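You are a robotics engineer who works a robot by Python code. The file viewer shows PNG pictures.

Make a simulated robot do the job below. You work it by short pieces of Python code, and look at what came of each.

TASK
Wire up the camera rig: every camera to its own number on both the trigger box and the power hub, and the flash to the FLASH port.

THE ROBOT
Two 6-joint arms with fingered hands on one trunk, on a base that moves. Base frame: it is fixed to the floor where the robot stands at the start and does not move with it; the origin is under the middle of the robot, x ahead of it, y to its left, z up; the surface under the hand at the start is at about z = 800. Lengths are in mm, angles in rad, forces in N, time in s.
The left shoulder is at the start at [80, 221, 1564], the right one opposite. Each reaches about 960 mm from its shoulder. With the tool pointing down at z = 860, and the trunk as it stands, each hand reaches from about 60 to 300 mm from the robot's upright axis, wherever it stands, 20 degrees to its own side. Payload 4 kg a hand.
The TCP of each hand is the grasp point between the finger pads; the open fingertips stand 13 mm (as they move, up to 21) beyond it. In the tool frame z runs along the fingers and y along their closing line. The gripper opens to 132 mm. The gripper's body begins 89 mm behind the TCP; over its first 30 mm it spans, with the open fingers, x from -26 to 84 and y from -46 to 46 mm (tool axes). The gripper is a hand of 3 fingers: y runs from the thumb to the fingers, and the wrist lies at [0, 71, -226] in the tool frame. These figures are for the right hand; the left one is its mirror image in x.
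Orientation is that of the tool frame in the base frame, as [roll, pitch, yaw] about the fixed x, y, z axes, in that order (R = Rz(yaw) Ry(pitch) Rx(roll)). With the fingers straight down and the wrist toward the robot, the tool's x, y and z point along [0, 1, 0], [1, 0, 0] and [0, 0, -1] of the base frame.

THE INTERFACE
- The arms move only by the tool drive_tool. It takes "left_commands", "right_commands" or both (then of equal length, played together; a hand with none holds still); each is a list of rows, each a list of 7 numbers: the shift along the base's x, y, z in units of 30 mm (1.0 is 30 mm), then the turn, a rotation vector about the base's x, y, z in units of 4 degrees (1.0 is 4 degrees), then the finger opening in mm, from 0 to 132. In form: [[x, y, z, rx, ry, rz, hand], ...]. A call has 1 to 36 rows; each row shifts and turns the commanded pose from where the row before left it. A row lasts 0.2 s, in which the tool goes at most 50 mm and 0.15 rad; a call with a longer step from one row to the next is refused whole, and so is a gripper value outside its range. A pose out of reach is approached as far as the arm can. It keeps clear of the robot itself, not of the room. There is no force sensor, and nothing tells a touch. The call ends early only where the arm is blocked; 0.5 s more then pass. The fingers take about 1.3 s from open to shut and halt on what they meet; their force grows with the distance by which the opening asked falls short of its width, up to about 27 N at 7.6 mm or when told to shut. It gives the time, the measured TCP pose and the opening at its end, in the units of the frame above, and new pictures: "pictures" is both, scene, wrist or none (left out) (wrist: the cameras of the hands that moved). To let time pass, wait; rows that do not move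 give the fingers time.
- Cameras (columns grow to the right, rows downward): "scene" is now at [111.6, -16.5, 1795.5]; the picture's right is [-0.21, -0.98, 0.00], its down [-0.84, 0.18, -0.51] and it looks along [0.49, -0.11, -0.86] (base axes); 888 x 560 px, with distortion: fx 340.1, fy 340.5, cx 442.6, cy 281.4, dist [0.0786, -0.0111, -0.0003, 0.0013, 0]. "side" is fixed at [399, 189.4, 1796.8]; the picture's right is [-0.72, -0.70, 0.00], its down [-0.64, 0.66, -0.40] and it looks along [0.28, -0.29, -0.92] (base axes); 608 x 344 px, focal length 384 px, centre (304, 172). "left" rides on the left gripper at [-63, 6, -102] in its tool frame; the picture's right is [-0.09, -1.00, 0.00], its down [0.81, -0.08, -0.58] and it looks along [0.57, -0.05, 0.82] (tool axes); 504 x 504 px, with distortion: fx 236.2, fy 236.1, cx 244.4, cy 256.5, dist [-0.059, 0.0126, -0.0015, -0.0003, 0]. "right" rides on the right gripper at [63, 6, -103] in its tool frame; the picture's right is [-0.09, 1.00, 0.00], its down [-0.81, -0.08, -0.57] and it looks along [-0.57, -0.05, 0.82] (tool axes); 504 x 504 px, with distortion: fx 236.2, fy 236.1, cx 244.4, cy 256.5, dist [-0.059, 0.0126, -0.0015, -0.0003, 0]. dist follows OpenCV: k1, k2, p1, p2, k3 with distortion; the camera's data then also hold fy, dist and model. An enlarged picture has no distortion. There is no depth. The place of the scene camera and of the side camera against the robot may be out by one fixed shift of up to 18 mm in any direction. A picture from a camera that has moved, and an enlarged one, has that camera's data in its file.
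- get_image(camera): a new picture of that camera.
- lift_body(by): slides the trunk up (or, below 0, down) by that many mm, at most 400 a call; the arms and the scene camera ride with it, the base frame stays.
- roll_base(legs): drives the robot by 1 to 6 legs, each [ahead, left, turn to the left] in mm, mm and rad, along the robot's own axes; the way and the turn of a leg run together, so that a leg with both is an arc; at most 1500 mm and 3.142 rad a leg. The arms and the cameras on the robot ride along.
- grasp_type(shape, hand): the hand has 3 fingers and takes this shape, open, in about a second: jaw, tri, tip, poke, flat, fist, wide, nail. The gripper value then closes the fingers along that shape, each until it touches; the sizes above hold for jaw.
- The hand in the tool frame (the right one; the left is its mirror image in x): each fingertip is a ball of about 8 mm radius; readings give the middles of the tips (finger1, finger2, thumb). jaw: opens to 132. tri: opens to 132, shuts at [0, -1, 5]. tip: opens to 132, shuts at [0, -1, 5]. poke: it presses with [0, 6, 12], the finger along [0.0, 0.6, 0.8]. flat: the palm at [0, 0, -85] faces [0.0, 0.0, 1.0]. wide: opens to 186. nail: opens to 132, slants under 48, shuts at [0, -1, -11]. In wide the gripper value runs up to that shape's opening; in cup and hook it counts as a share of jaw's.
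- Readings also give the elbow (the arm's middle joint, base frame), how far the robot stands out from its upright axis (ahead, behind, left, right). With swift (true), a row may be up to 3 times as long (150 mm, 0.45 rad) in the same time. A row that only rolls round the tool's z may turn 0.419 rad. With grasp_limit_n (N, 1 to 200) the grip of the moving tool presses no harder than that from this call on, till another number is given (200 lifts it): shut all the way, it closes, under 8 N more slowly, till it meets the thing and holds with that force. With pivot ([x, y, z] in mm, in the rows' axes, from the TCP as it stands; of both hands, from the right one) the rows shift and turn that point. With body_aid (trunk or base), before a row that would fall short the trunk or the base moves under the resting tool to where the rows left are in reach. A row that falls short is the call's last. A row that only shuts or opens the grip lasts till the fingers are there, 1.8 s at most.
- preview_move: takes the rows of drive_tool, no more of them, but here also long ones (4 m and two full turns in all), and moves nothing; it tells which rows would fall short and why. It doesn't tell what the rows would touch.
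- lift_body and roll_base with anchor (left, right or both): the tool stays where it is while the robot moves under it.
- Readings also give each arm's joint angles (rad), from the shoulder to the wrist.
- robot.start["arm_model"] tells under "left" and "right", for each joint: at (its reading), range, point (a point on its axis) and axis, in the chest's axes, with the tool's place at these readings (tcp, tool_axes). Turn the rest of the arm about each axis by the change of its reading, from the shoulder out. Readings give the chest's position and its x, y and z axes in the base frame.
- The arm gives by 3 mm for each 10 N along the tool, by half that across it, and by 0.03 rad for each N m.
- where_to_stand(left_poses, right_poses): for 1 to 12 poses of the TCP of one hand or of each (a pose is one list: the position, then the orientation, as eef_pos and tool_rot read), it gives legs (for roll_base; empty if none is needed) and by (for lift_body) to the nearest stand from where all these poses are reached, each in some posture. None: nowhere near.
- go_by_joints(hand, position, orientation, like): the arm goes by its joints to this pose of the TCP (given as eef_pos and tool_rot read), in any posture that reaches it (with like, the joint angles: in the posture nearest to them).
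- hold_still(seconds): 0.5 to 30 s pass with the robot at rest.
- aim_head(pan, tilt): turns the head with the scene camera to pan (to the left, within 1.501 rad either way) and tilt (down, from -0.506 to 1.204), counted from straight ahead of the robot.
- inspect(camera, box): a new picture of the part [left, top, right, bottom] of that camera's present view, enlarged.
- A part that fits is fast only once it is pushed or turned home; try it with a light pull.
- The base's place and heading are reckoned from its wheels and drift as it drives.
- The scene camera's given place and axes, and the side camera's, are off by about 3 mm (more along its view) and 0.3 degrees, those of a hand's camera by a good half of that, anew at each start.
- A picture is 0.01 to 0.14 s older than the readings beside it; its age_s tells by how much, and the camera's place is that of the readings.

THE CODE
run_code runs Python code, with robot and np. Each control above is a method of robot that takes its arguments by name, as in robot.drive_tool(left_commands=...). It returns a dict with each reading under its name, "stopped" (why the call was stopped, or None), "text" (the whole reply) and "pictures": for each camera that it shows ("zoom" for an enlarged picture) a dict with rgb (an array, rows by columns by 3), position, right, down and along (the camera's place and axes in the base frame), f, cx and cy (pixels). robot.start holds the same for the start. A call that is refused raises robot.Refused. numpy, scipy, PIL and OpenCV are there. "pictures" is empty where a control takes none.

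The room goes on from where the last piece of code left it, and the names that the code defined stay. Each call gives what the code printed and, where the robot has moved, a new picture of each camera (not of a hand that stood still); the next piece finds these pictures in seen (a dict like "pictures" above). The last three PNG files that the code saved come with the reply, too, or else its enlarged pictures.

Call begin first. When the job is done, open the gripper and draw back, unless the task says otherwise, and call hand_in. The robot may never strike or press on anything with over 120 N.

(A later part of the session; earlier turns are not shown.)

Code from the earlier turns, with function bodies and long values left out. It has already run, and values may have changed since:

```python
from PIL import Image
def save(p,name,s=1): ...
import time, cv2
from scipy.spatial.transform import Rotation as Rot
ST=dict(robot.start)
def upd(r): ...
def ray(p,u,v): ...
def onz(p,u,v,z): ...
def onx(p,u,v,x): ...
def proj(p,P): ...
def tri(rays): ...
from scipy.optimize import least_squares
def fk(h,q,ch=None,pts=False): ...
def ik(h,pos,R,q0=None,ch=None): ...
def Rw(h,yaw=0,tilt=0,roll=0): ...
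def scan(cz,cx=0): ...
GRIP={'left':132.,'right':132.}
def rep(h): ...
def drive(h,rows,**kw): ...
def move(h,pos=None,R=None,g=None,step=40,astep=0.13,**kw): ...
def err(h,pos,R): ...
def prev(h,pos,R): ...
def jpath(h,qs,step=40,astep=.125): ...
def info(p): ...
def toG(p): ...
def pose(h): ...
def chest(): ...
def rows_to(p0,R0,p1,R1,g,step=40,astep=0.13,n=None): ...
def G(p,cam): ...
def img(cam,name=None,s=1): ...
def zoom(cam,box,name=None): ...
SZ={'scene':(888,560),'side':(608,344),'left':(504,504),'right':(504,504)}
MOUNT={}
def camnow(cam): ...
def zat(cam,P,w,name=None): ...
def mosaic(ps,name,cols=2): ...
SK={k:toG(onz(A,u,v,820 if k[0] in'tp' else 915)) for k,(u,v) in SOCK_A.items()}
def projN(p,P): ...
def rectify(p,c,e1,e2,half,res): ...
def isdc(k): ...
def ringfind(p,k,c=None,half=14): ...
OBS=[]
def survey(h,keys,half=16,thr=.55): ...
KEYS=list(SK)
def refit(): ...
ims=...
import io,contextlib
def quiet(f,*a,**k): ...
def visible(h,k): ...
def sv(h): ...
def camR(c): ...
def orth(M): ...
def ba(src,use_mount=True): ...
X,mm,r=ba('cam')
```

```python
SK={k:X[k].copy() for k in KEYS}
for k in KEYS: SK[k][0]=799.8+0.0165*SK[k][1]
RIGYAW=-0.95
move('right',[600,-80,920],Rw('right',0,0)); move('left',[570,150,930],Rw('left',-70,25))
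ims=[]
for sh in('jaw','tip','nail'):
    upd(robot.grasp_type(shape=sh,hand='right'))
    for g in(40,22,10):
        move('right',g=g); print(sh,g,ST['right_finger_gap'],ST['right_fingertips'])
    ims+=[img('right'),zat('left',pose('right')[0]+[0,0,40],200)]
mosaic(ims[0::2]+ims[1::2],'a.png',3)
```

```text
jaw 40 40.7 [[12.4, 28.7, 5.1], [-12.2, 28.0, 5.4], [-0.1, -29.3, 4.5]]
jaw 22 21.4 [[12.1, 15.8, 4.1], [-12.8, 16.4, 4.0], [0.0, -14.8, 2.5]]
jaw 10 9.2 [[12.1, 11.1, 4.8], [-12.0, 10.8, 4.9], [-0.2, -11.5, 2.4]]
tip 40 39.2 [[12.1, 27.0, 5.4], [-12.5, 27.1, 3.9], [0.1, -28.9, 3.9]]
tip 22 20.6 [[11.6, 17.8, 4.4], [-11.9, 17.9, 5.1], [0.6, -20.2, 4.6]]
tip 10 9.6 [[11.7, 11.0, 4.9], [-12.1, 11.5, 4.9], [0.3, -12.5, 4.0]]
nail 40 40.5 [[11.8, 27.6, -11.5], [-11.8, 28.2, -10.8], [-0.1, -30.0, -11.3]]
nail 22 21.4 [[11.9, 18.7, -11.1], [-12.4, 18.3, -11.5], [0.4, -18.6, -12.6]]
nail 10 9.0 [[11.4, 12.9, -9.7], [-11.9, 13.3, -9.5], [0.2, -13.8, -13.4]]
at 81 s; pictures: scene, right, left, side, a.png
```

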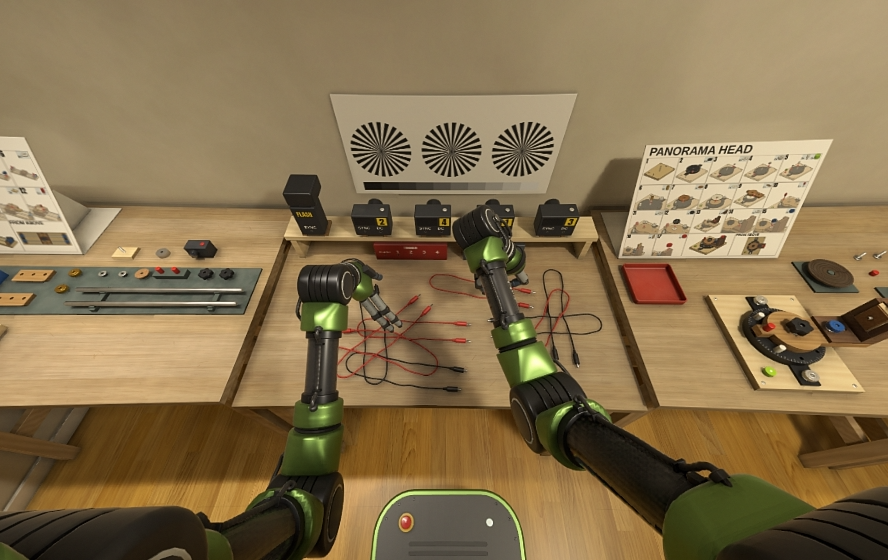

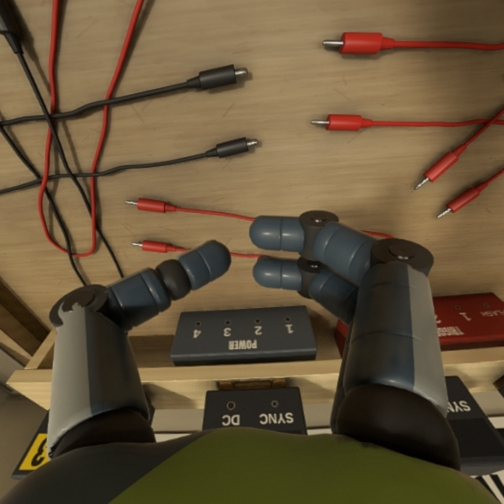

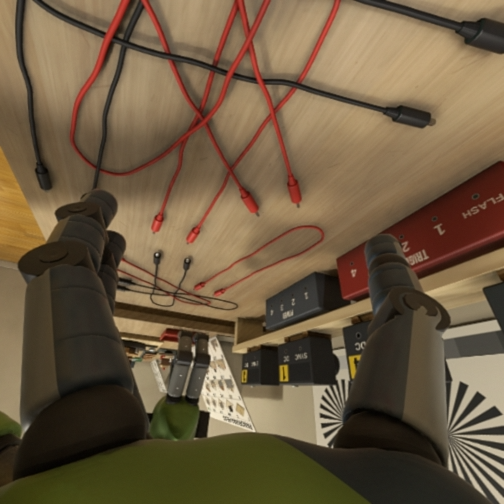

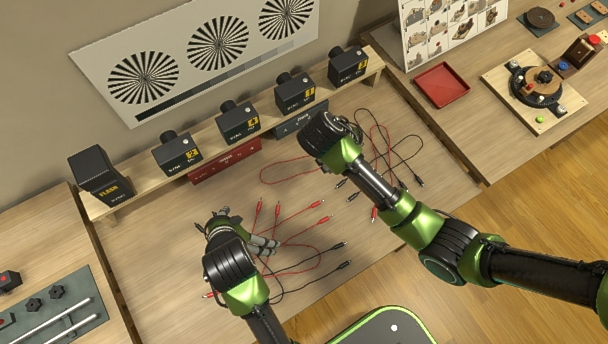

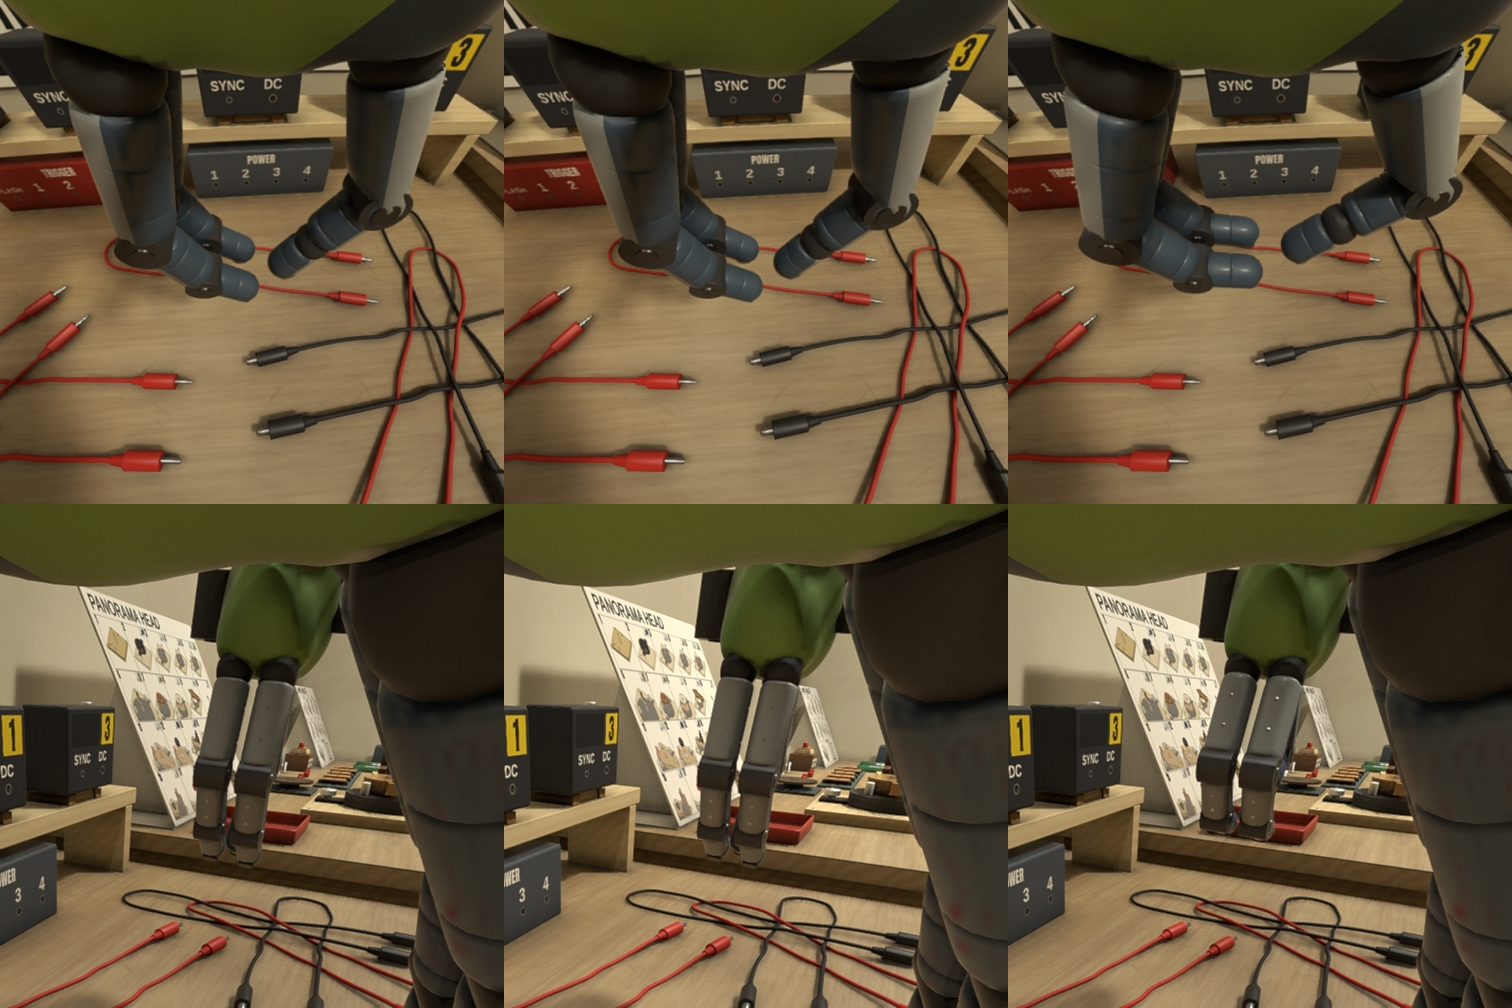

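```python
upd(robot.grasp_type(shape='jaw',hand='right'))
move('left',[600,330,950],Rw('left',0,15))
move('right',[600,-80,900],Rw('right',0,-15),g=60)
p=img('right','b.png')
def grid(im,c,res,half,step=10,e=('y','x')):
    im=im.copy(); h1,h2=(half,half) if np.isscalar(half) else half
    for v in np.arange(np.ceil((c[1]-h1)/step)*step,c[1]+h1,step):
        u=int(round((c[1]-v+h1)/res)); im[:,min(u,im.shape[1]-1)]=im[:,min(u,im.shape[1]-1)]*.6+np.array([0,100,100]); cv2.putText(im,'%d'%v,(u+2,12),0,.4,(255,255,255),1)
    for v in np.arange(np.ceil((c[0]-h2)/step)*step,c[0]+h2,step):
        u=int(round((c[0]-v+h2)/res)); im[min(u,im.shape[0]-1)]=im[min(u,im.shape[0]-1)]*.6+np.array([0,100,100]); cv2.putText(im,'%d'%v,(2,u-2),0,.4,(255,255,255),1)
    return im
def top(p,c,half,res,step=10):
    return grid(rectify(p,c,[0,-1,0],[-1,0,0],half,res),c,res,half,step)
Image.fromarray(top(p,[560,-80,809],(200,150),.4,20)).save('a.png')
```

```text
at 87 s; pictures: scene, right, left, side, b.png, a.png
```

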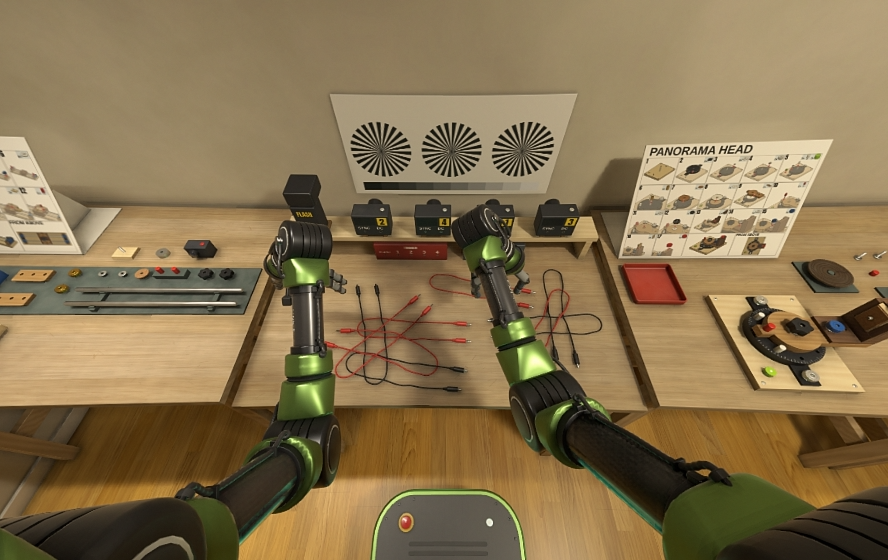

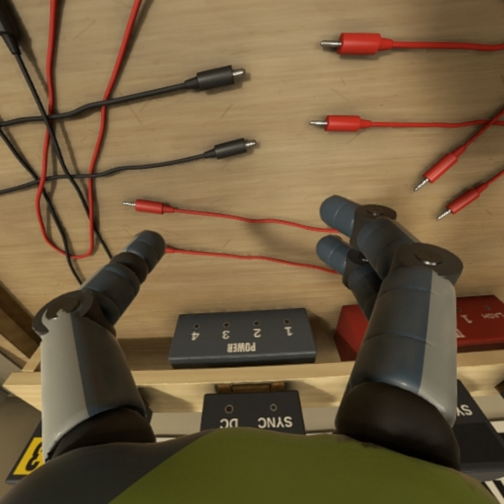

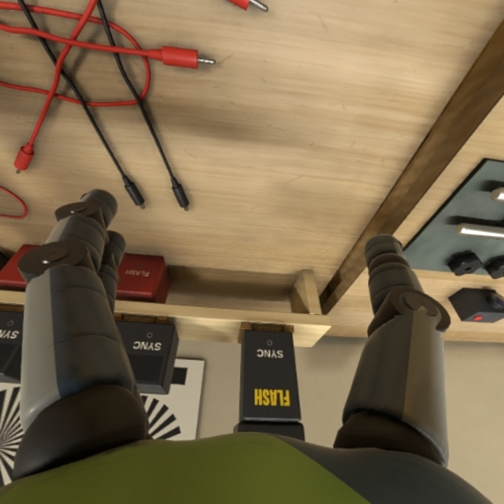

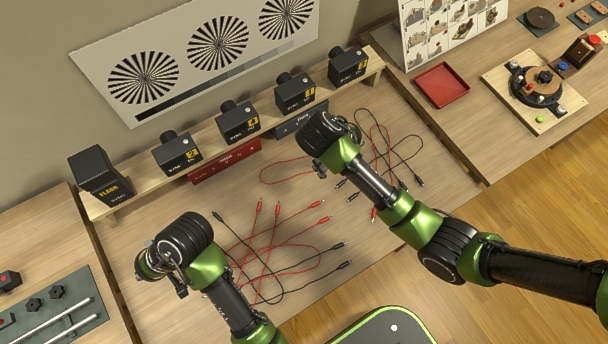

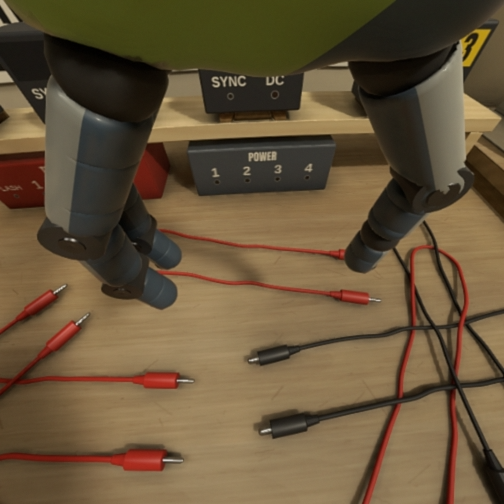

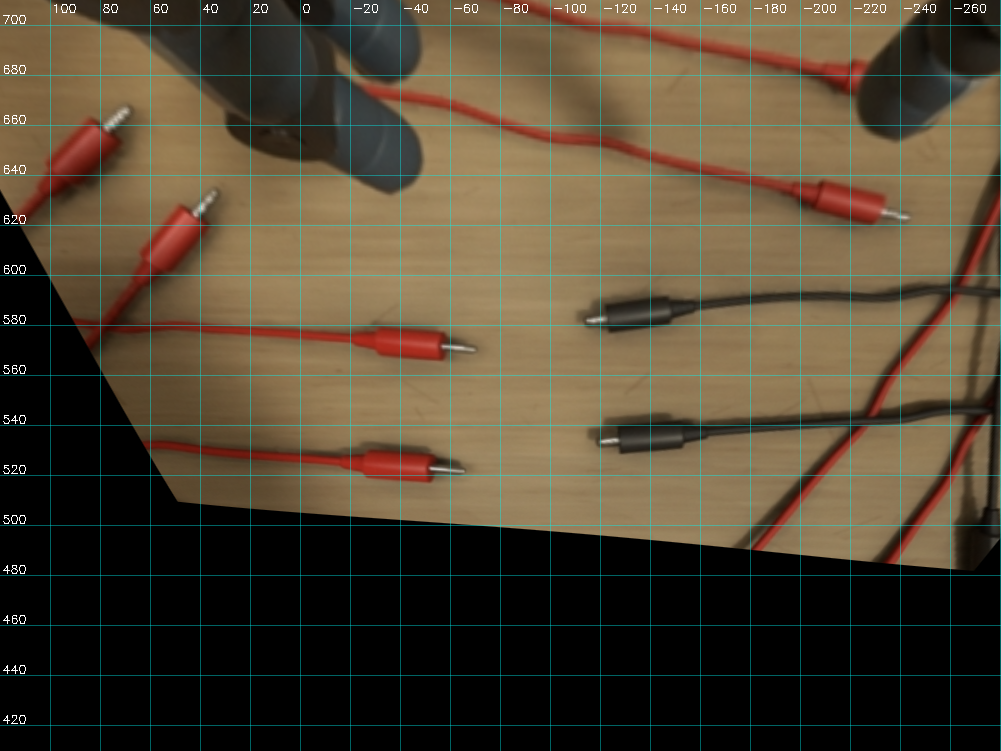

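```python
def move(h,pos=None,R=None,g=None,step=40,astep=0.13,**kw):
    p0,R0=pose(h)
    if g is not None: GRIP[h]=float(g)
    pos=p0 if pos is None else np.array(pos,float); R=R0 if R is None else R
    r=drive(h,rows_to(p0,R0,pos,R,GRIP[h],step,astep),**kw)
    e,a=err(h,pos,R)
    if np.linalg.norm(e)>6 or np.linalg.norm(a)>2.5:
        print('!! move off',h,e,a,[l for l in r['text'].split('\n') if 'short' in l or 'block' in l]); r['off']=True
    return r
rep('right')
ims=[]
c1=[523,-42,809];c2=[534,-140,809]
ZA=[zat('right',c,100) for c in(c1,c2)]
move('right',[510,-90,900],Rw('right',0,20)); rep('right')
ZB=[zat('right',c,110) for c in(c1,c2)]
mosaic([top(ZA[0],c1,(36,16),.08,5),top(ZA[1],c2,(36,16),.08,5),top(ZB[0],c1,(36,16),.08,5),top(ZB[1],c2,(36,16),.08,5)],'a.png')
print(ZA[0]['position'],ZB[0]['position'])
```

```text
right pos [ 606.85 -123.25  916.8 ] gap 91.5 q [-0.31  0.48  0.    1.45 -0.75 -2.01 -1.56] t 86.5
right pos [508.76 -89.37 901.9 ] gap 59.8 q [-0.52  0.1   0.    1.9  -0.84 -1.97 -1.28] t 89.0
[ 541.49 -120.12 1018.5 ] [414.23 -85.66 976.7 ]
at 89 s; pictures: scene, right, side, a.png
```

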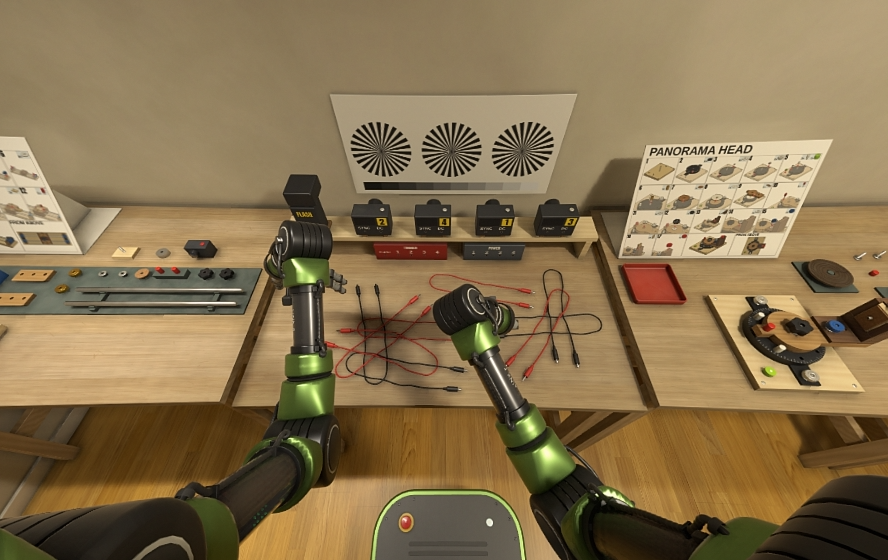

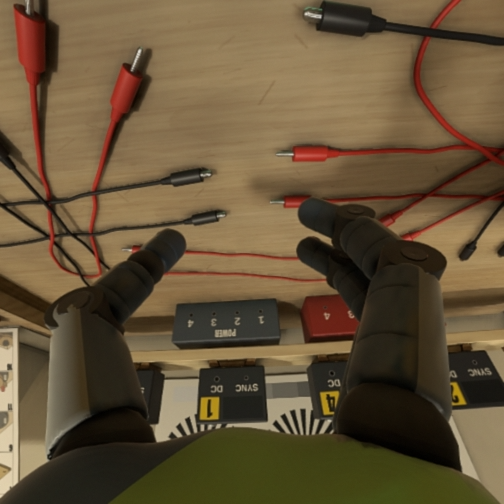

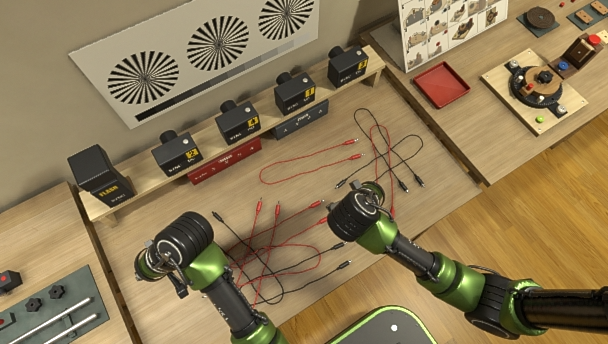

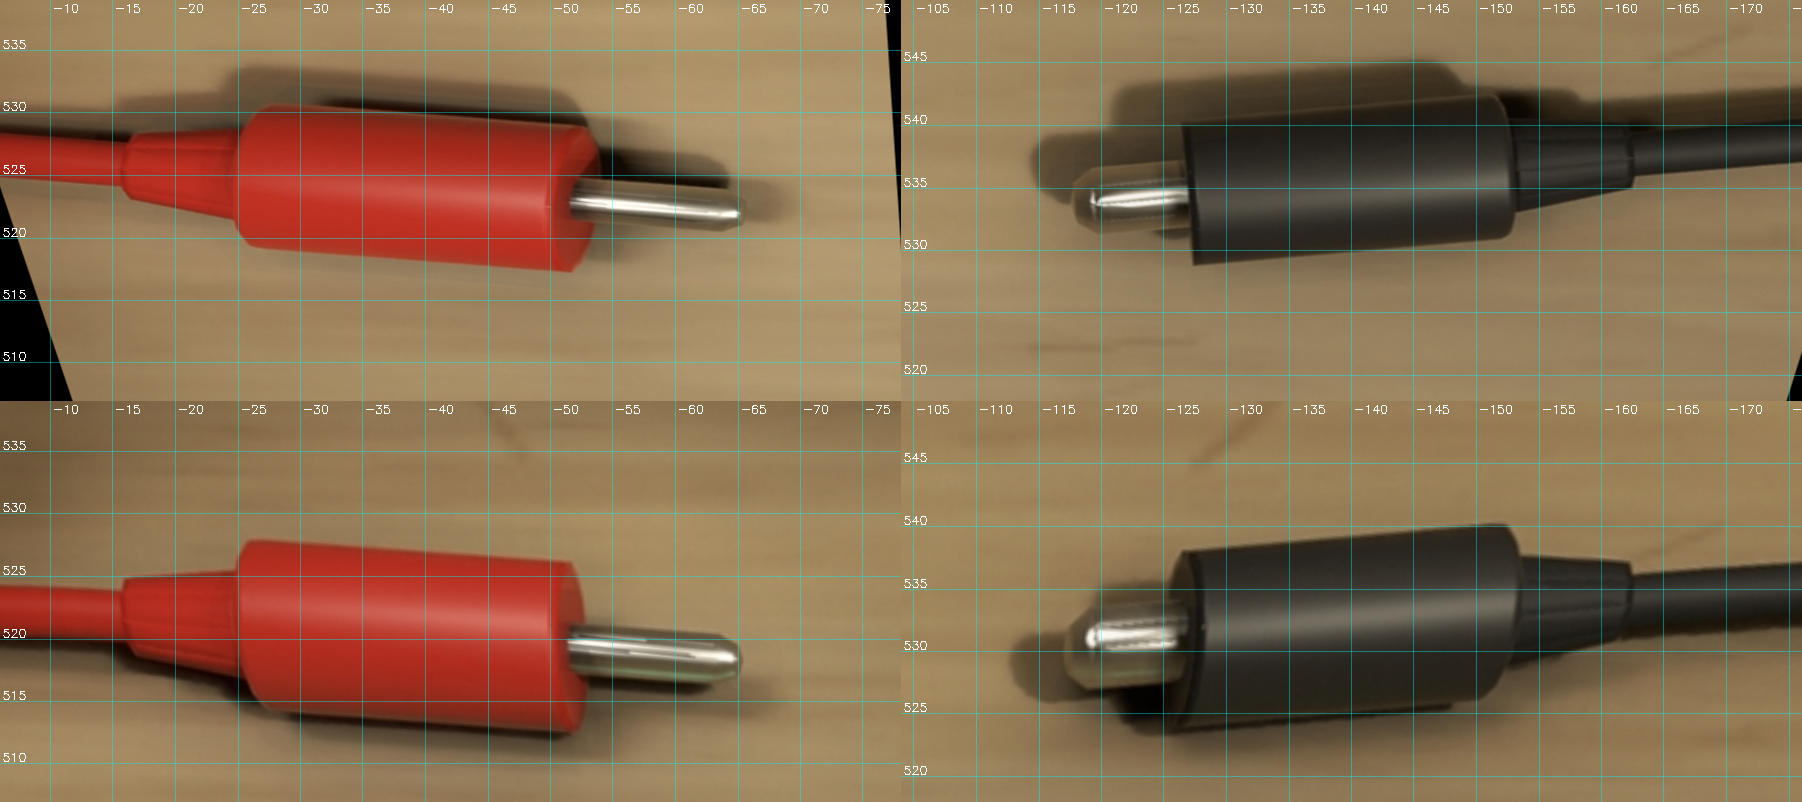

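```python
def gridp(im,c,e1,e2,res,half,step=10):
    im=im.copy(); h1,h2=(half,half) if np.isscalar(half) else half
    for ax,(e,h) in enumerate(((e1,h1),(e2,h2))):
        e=np.array(e,float); i=np.argmax(abs(e)); s=np.sign(e[i])
        for v in np.arange(np.ceil((c[i]-h)/step)*step,c[i]+h,step):
            u=int(round(((v-c[i])*s+h)/res))
            if ax==0 and u<im.shape[1]: im[:,u]=im[:,u]*.6+np.array([0,100,100]); cv2.putText(im,'%d'%v,(u+2,12),0,.4,(255,255,255),1)
            if ax==1 and u<im.shape[0]: im[u]=im[u]*.6+np.array([0,100,100]); cv2.putText(im,'%d'%v,(2,u-2),0,.4,(255,255,255),1)
    return im
def view(p,c,e1,e2,half,res,step=10): return gridp(rectify(p,c,e1,e2,half,res),np.array(c,float),e1,e2,res,half,step)
move('right',[700,-110,850],Rw('right',0,0),g=12); rep('right')
move('left',[690,140,950],Rw('left',-75,45)); rep('left')
tp=pose('right')[0]
p=zat('left',tp+[20,0,70],300,'b.png'); print(p['position'])
Image.fromarray(view(p,tp+[30,20,90],[-1,0,0],[0,0,-1],(120,130),.3,10)).save('a.png')
pr=zat('right',[800,-110,885],130)
Image.fromarray(view(pr,[798,-110,870],[0,-1,0],[0,0,-1],(50,70),.2,5)).save('c.png'); print(pr['position'])
```

```text
right pos [ 699.83 -111.72  848.4 ] gap 10.6 q [-0.28  0.84  0.    0.61 -0.67 -1.66 -1.27] t 90.8
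left pos [691.02 142.16 950.5 ] gap 131.9 q [ 0.11  0.35  0.    1.56  0.53 -1.05 -2.75] t 93.7
[655.97 252.62 978.4 ]
[ 635.53 -107.42  948.8 ]
at 94 s; pictures: scene, right, left, side, b.png, a.png, c.png
```

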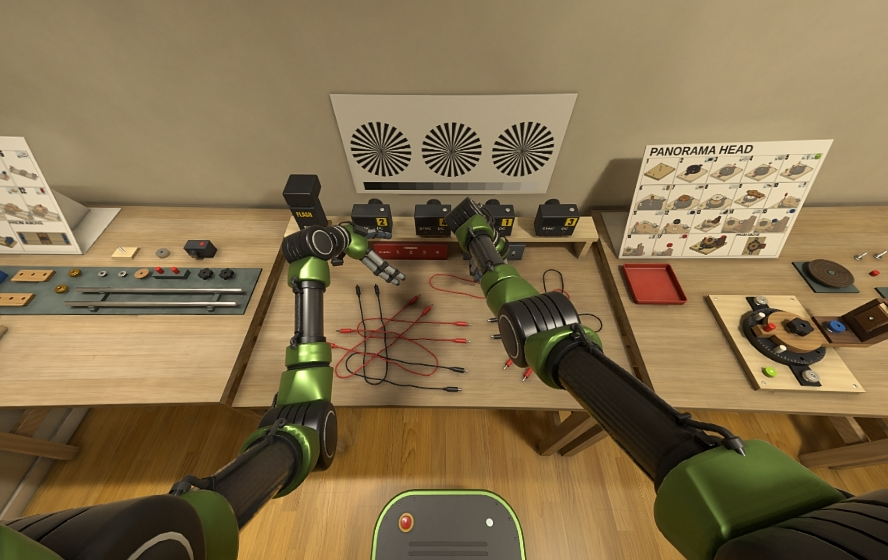

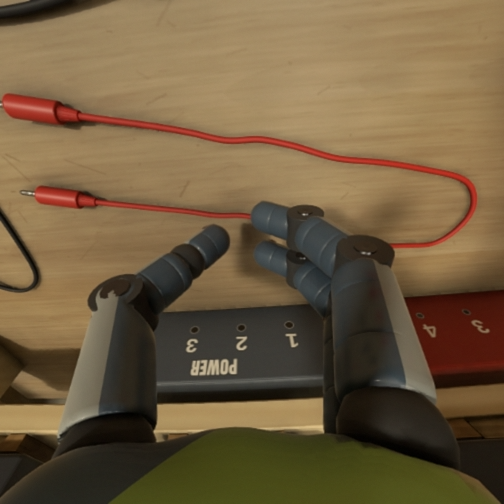

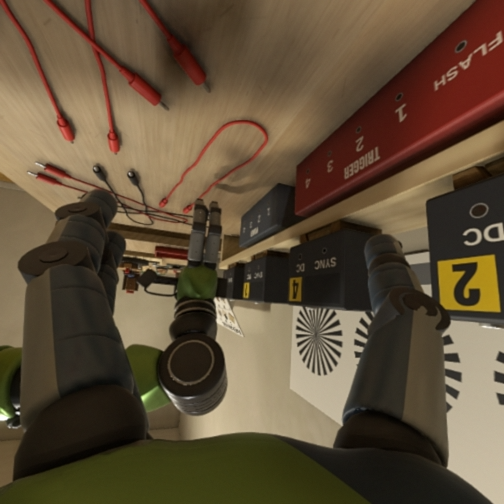

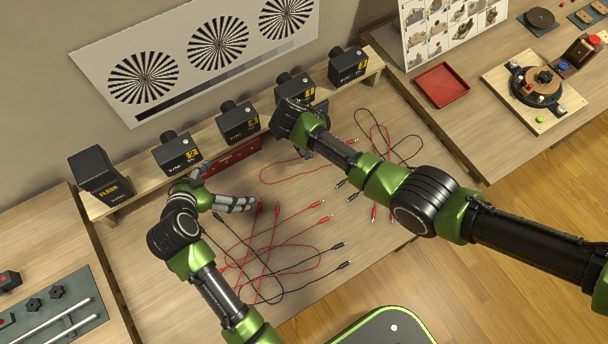

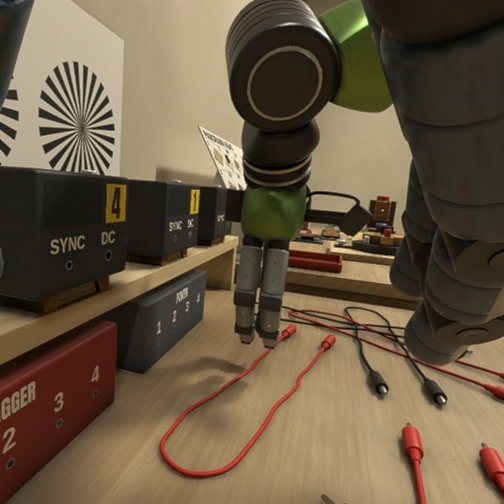

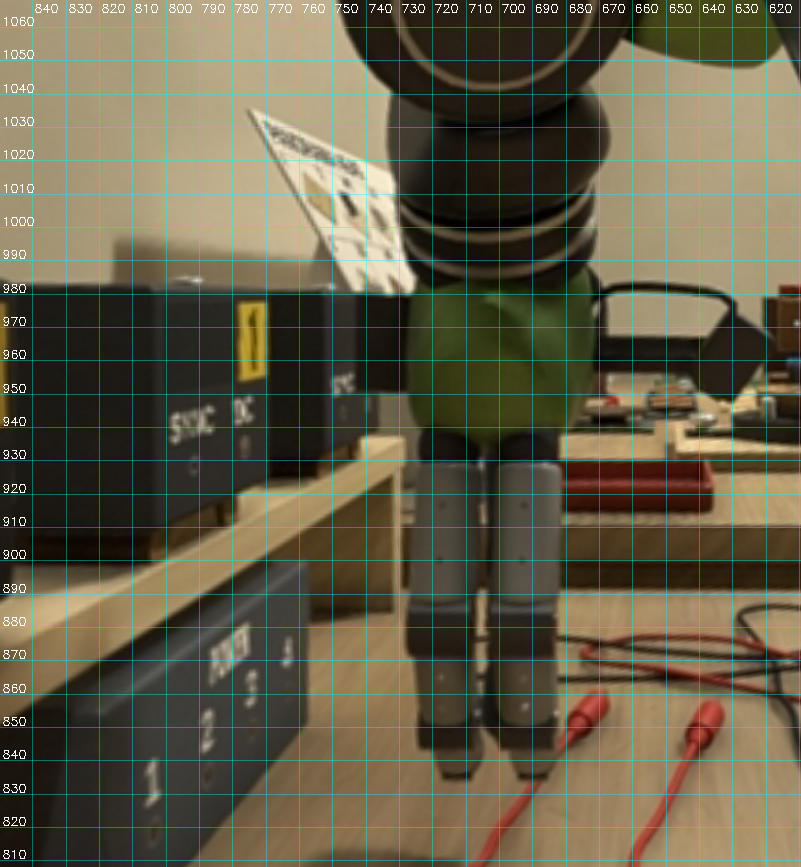

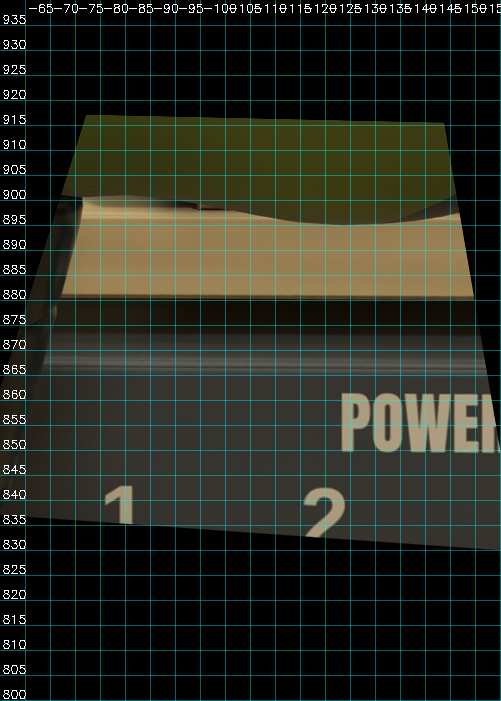

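```python
move('left',[640,160,960],Rw('left',-80,45))
move('right',[610,-90,900],Rw('right',0,10)); rep('right')
tp,tR=pose('right')
p1=zat('left',tp+tR@[0,0,-115],130)
move('right',[610,-90,900],Rw('right',45,10)); rep('right')
tp,tR=pose('right')
p2=zat('left',tp+tR@[0,0,-115],130)
p3=zat('side',tp+tR@[0,0,-115],110)
mosaic([p1,p2,p3],'a.png')
```

```text
right pos [610.87 -90.31 901.1 ] gap 10.5 q [-0.39  0.43  0.    1.47 -0.76 -1.94 -1.39] t 96.4
right pos [609.72 -91.09 899.  ] gap 10.5 q [-0.33  0.28  0.    1.69 -0.55 -1.49 -2.05] t 98.4
at 98 s; pictures: scene, right, left, side, a.png
```

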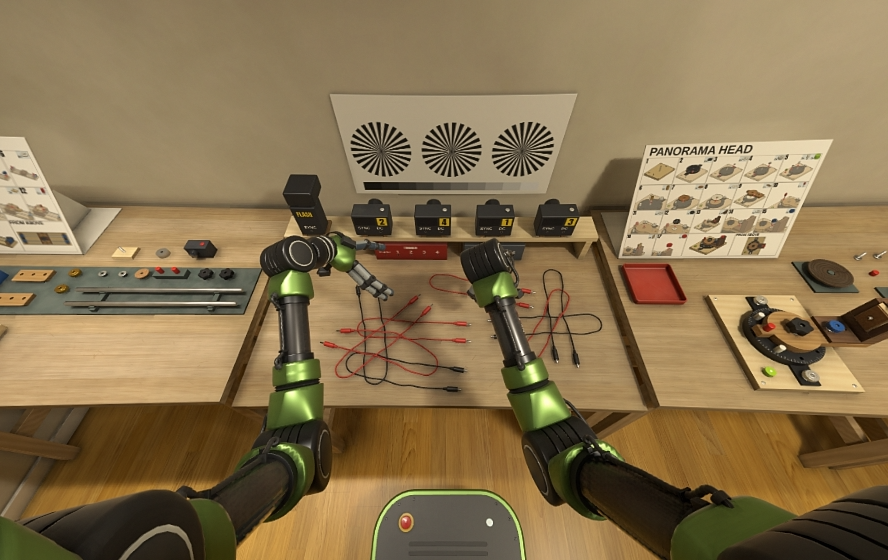

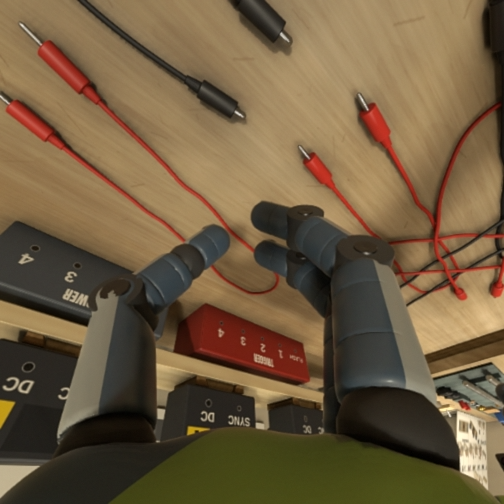

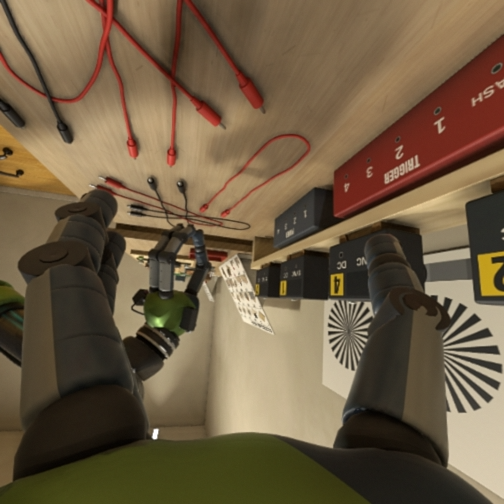

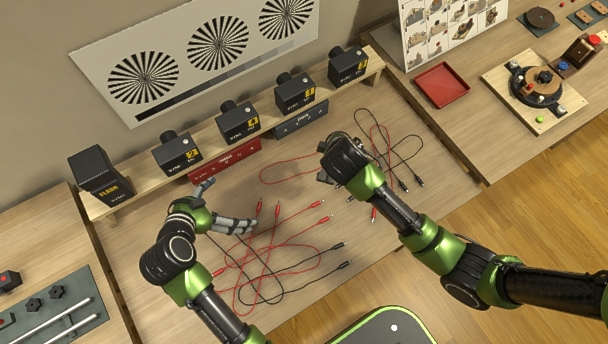

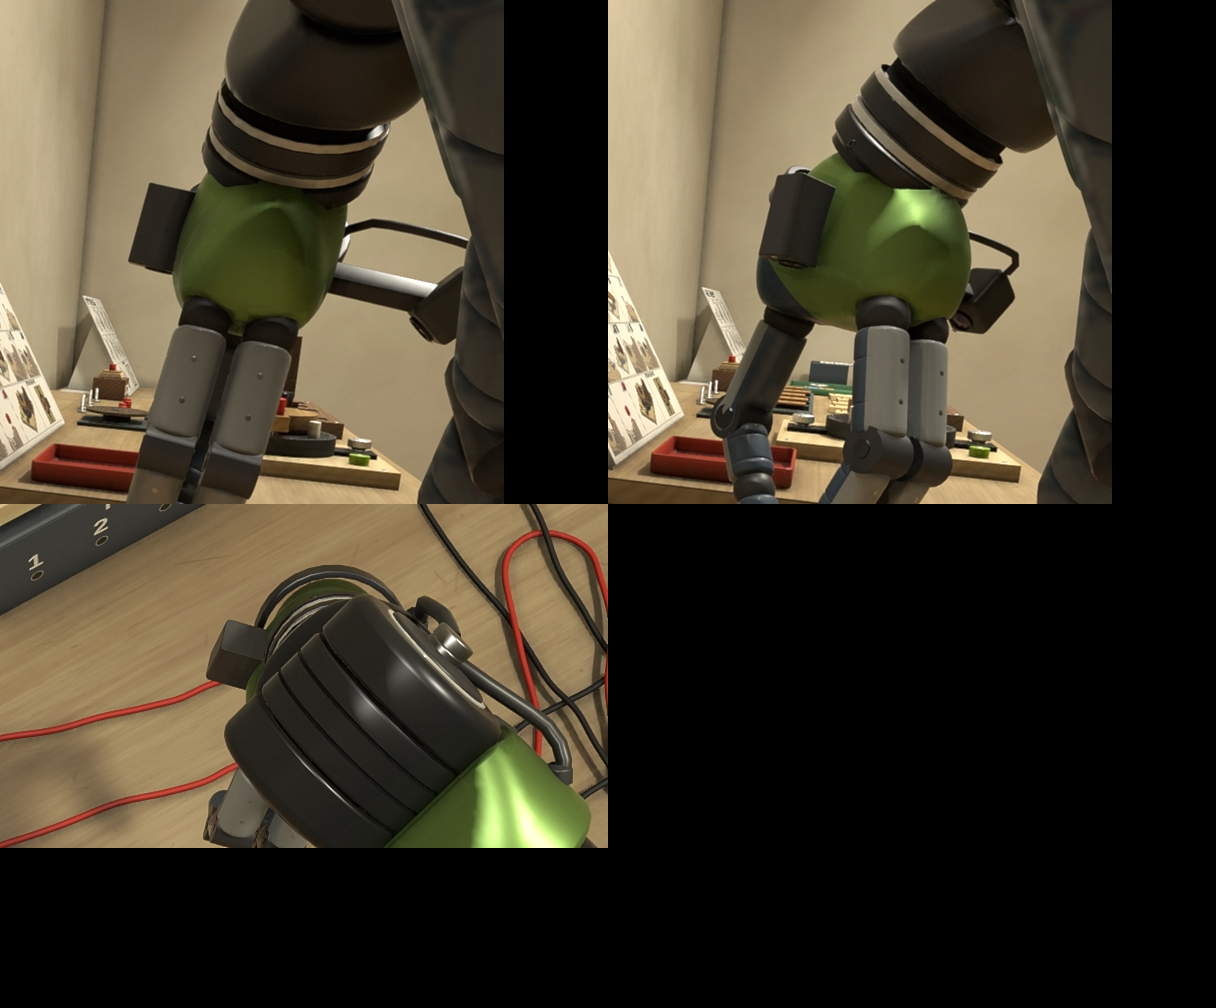

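```python
def park(h): 
    s=1 if h=='left' else -1
    return move(h,[600,s*470,980],Rw(h,0,25))
park('left'); park('right')
CORR={}
def calib(cam):
    rays=[];ims=[]
    for k in KEYS:
        p=zat(cam,SK[k],SZ[cam][0]/6); 
        P,s,im=ringfind(p,k,half=26); ims.append(cv2.resize(im,None,fx=.4,fy=.4))
        print(cam,k,P-SK[k],round(s,2))
        rays.append((k,p,P,s))
    return rays,ims
rs,ims=calib('scene'); mosaic(ims,'a.png',6)
```

```text
scene Fs [ 0.   -6.07 12.67] 0.4
scene c2s [  0.     7.04 -16.37] 0.37
scene c2d [  0.   -10.82 -14.8 ] 0.57
scene c4s [  0.     4.76 -15.88] 0.39
scene c4d [  0.   -13.56 -13.93] 0.57
scene c1s [  0.     2.64 -14.68] 0.38
scene c1d [  0.    20.71 -12.79] 0.6
scene c3s [  0.     1.3  -12.25] 0.36
scene c3d [ 0.   20.15 -9.93] 0.6
scene tF [ 0.   10.68  9.36] 0.45
scene t1 [  0.    20.31 -17.76] 0.44
scene t2 [  0.   -19.84   2.63] 0.44
scene t3 [  0.    -8.05 -16.94] 0.48
scene t4 [  0.    -8.4  -13.47] 0.42
scene p1 [  0.   -14.44  -0.92] 0.29
scene p2 [  0.    -9.73 -10.94] 0.33
scene p3 [ 0.  21.4  3.7] 0.31
scene p4 [ 0.   17.45 -0.08] 0.35
at 105 s; pictures: scene, right, left, side, a.png
```

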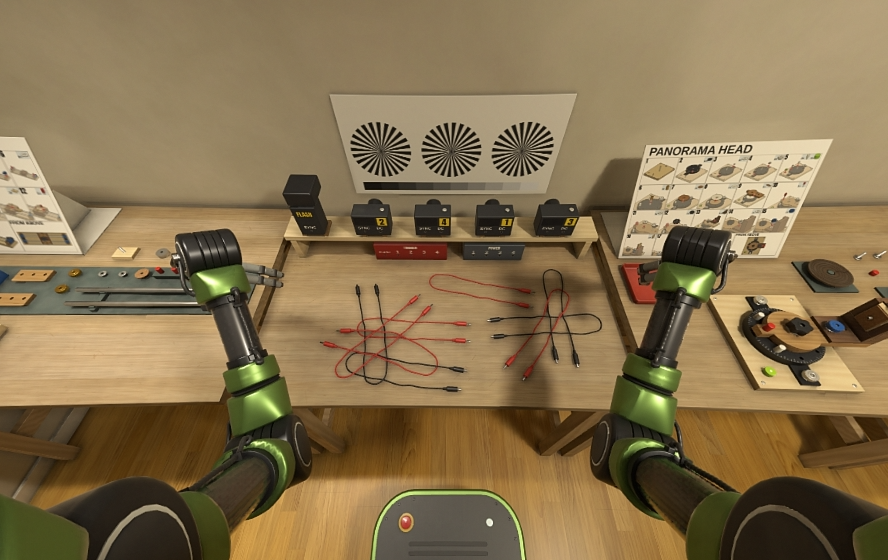

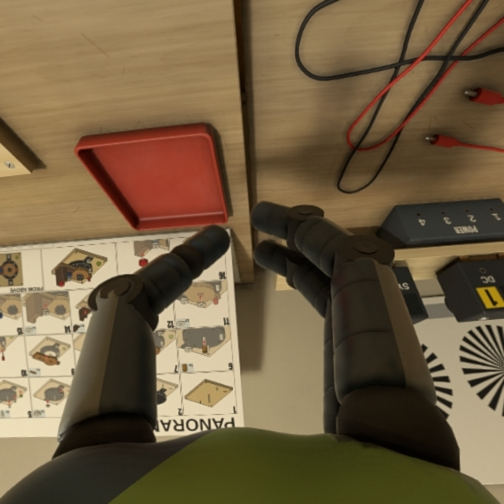

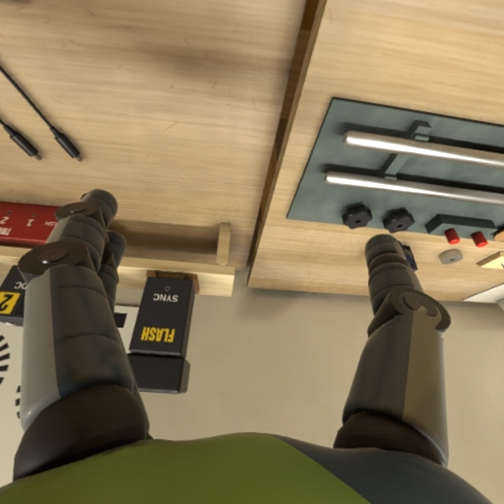

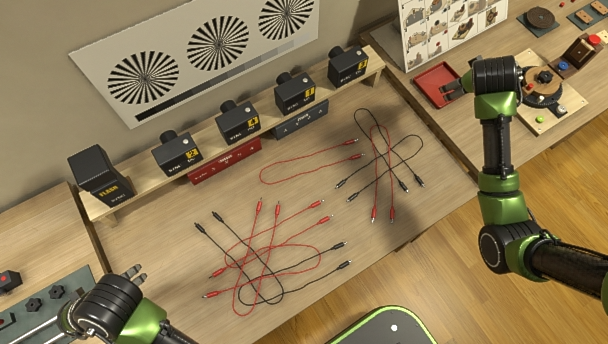

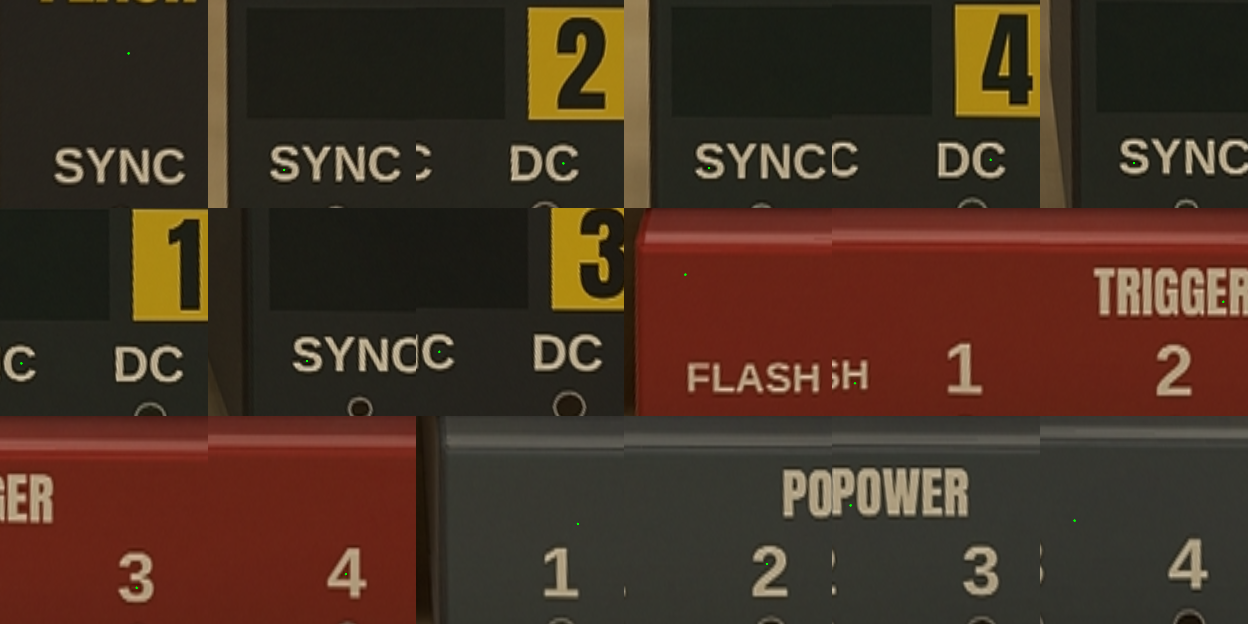

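```python
def fitcam(cam,off,half=10):
    obs=[];ims=[]
    for k in KEYS:
        c=SK[k]+off; p=zat(cam,c,SZ[cam][0]/6); P,s,im=ringfind(p,k,c=c,half=half); ims.append(im)
        if s>.45: obs.append((k,p,P,s))
    def f(x,obs):
        r=[]
        for k,p,P,s in obs:
            Rc=orth(camR(p)); d=Rc.T@(P-p['position']); d/=d[2]
            c=(Rot.from_rotvec(x[3:]/1000).as_matrix()@Rc).T@(SK[k]-p['position']-x[:3]); r+=list(c[:2]-d[:2]*c[2])
        return np.r_[r,x[:3]*.03,x[3:]*.2]
    s=least_squares(f,np.zeros(6),args=(obs,),loss='soft_l1'); print(cam,len(obs),s.x,np.abs(s.fun[:-6]).max(),np.abs(s.fun[:-6]).mean())
    CORR[cam]=s.x; return ims
ims=fitcam('scene',np.array([0,-8,-28.]))
p=zat('side',[780,-20,870],330); 
Image.fromarray(view(p,[800,0,870],[0,-1,0],[0,0,-1],(400,130),.6,20)).save('b.png'); mosaic(ims,'a.png',6)
```

```text
scene 18 [ 7.53 10.19 16.83  2.22 -1.82 -4.16] 0.930848280300296 0.22811010065101633
at 105 s; pictures: b.png, a.png
```

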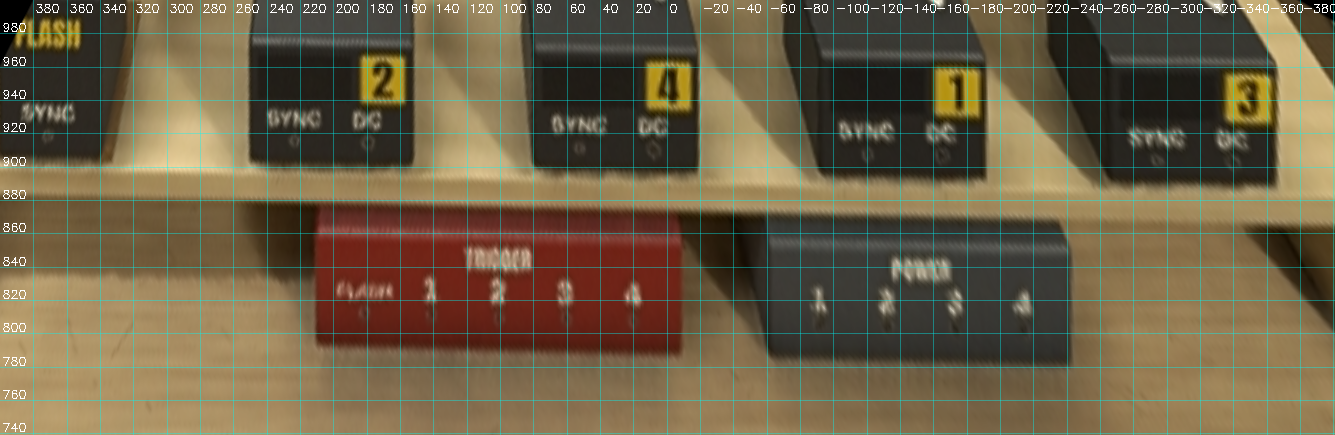

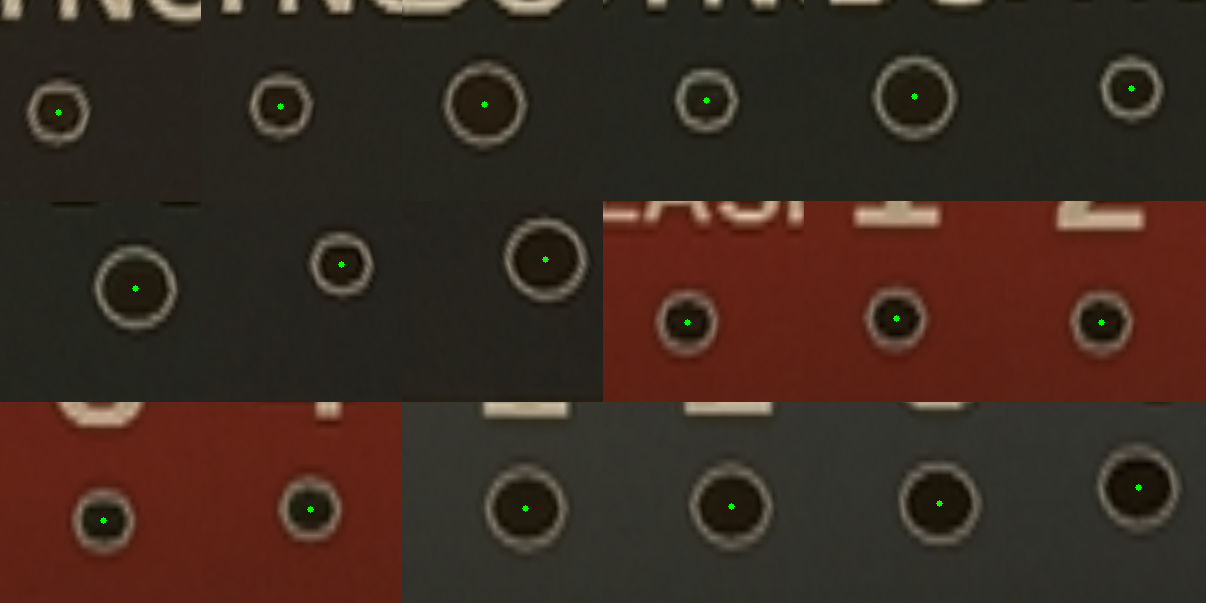

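```python
ims=fitcam('side',np.array([0,-1,-17.]),12)
G0=G
def G(p,cam):
    p=G0(p,cam)
    if cam in CORR:
        x=CORR[cam]; p['position']=p['position']+x[:3]; M=Rot.from_rotvec(x[3:]/1000).as_matrix()
        for k in('right','down','along'): p[k]=M@p[k]
    return p
ZP=807.
def topmap(name='a.png',c=(570,0),half=(430,235),res=.55,cam='scene',step=50):
    c=np.array([c[0],c[1],ZP]); out=None; base=img(cam)
    cs=[c+[a*half[1],b*half[0],0] for a in(-1,1) for b in(-1,1)]; uv=np.array([proj(base,q) for q in cs])
    W,H=SZ[cam]; lo=np.maximum(uv.min(0),0); hi=np.minimum(uv.max(0),[W,H]); nx=int(np.ceil((hi[0]-lo[0])/(W/4.))); ny=int(np.ceil((hi[1]-lo[1])/(H/4.)))
    out=rectify(base,c,[0,-1,0],[-1,0,0],half,res)
    for i in range(nx):
        for j in range(ny):
            a=lo+(hi-lo)*[i/nx,j/ny]-3; b=lo+(hi-lo)*[(i+1)/nx,(j+1)/ny]+3
            p=zoom(cam,[max(a[0],0),max(a[1],0),min(b[0],W),min(b[1],H)])
            im=rectify(p,c,[0,-1,0],[-1,0,0],half,res); q=dict(p); q['rgb']=np.full_like(p['rgb'],255)
            m=rectify(q,c,[0,-1,0],[-1,0,0],half,res)[...,0]==255; out[m]=im[m]
    global TOP; TOP=(out.copy(),c,half,res)
    Image.fromarray(gridp(out,c,[0,-1,0],[-1,0,0],res,half,step)).save(name)
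topmap()
```

```text
side 18 [ 4.74  6.44 11.69 -0.67  1.04 -1.57] 0.6270238071033489 0.21143627811106458
at 105 s; pictures: a.png
```

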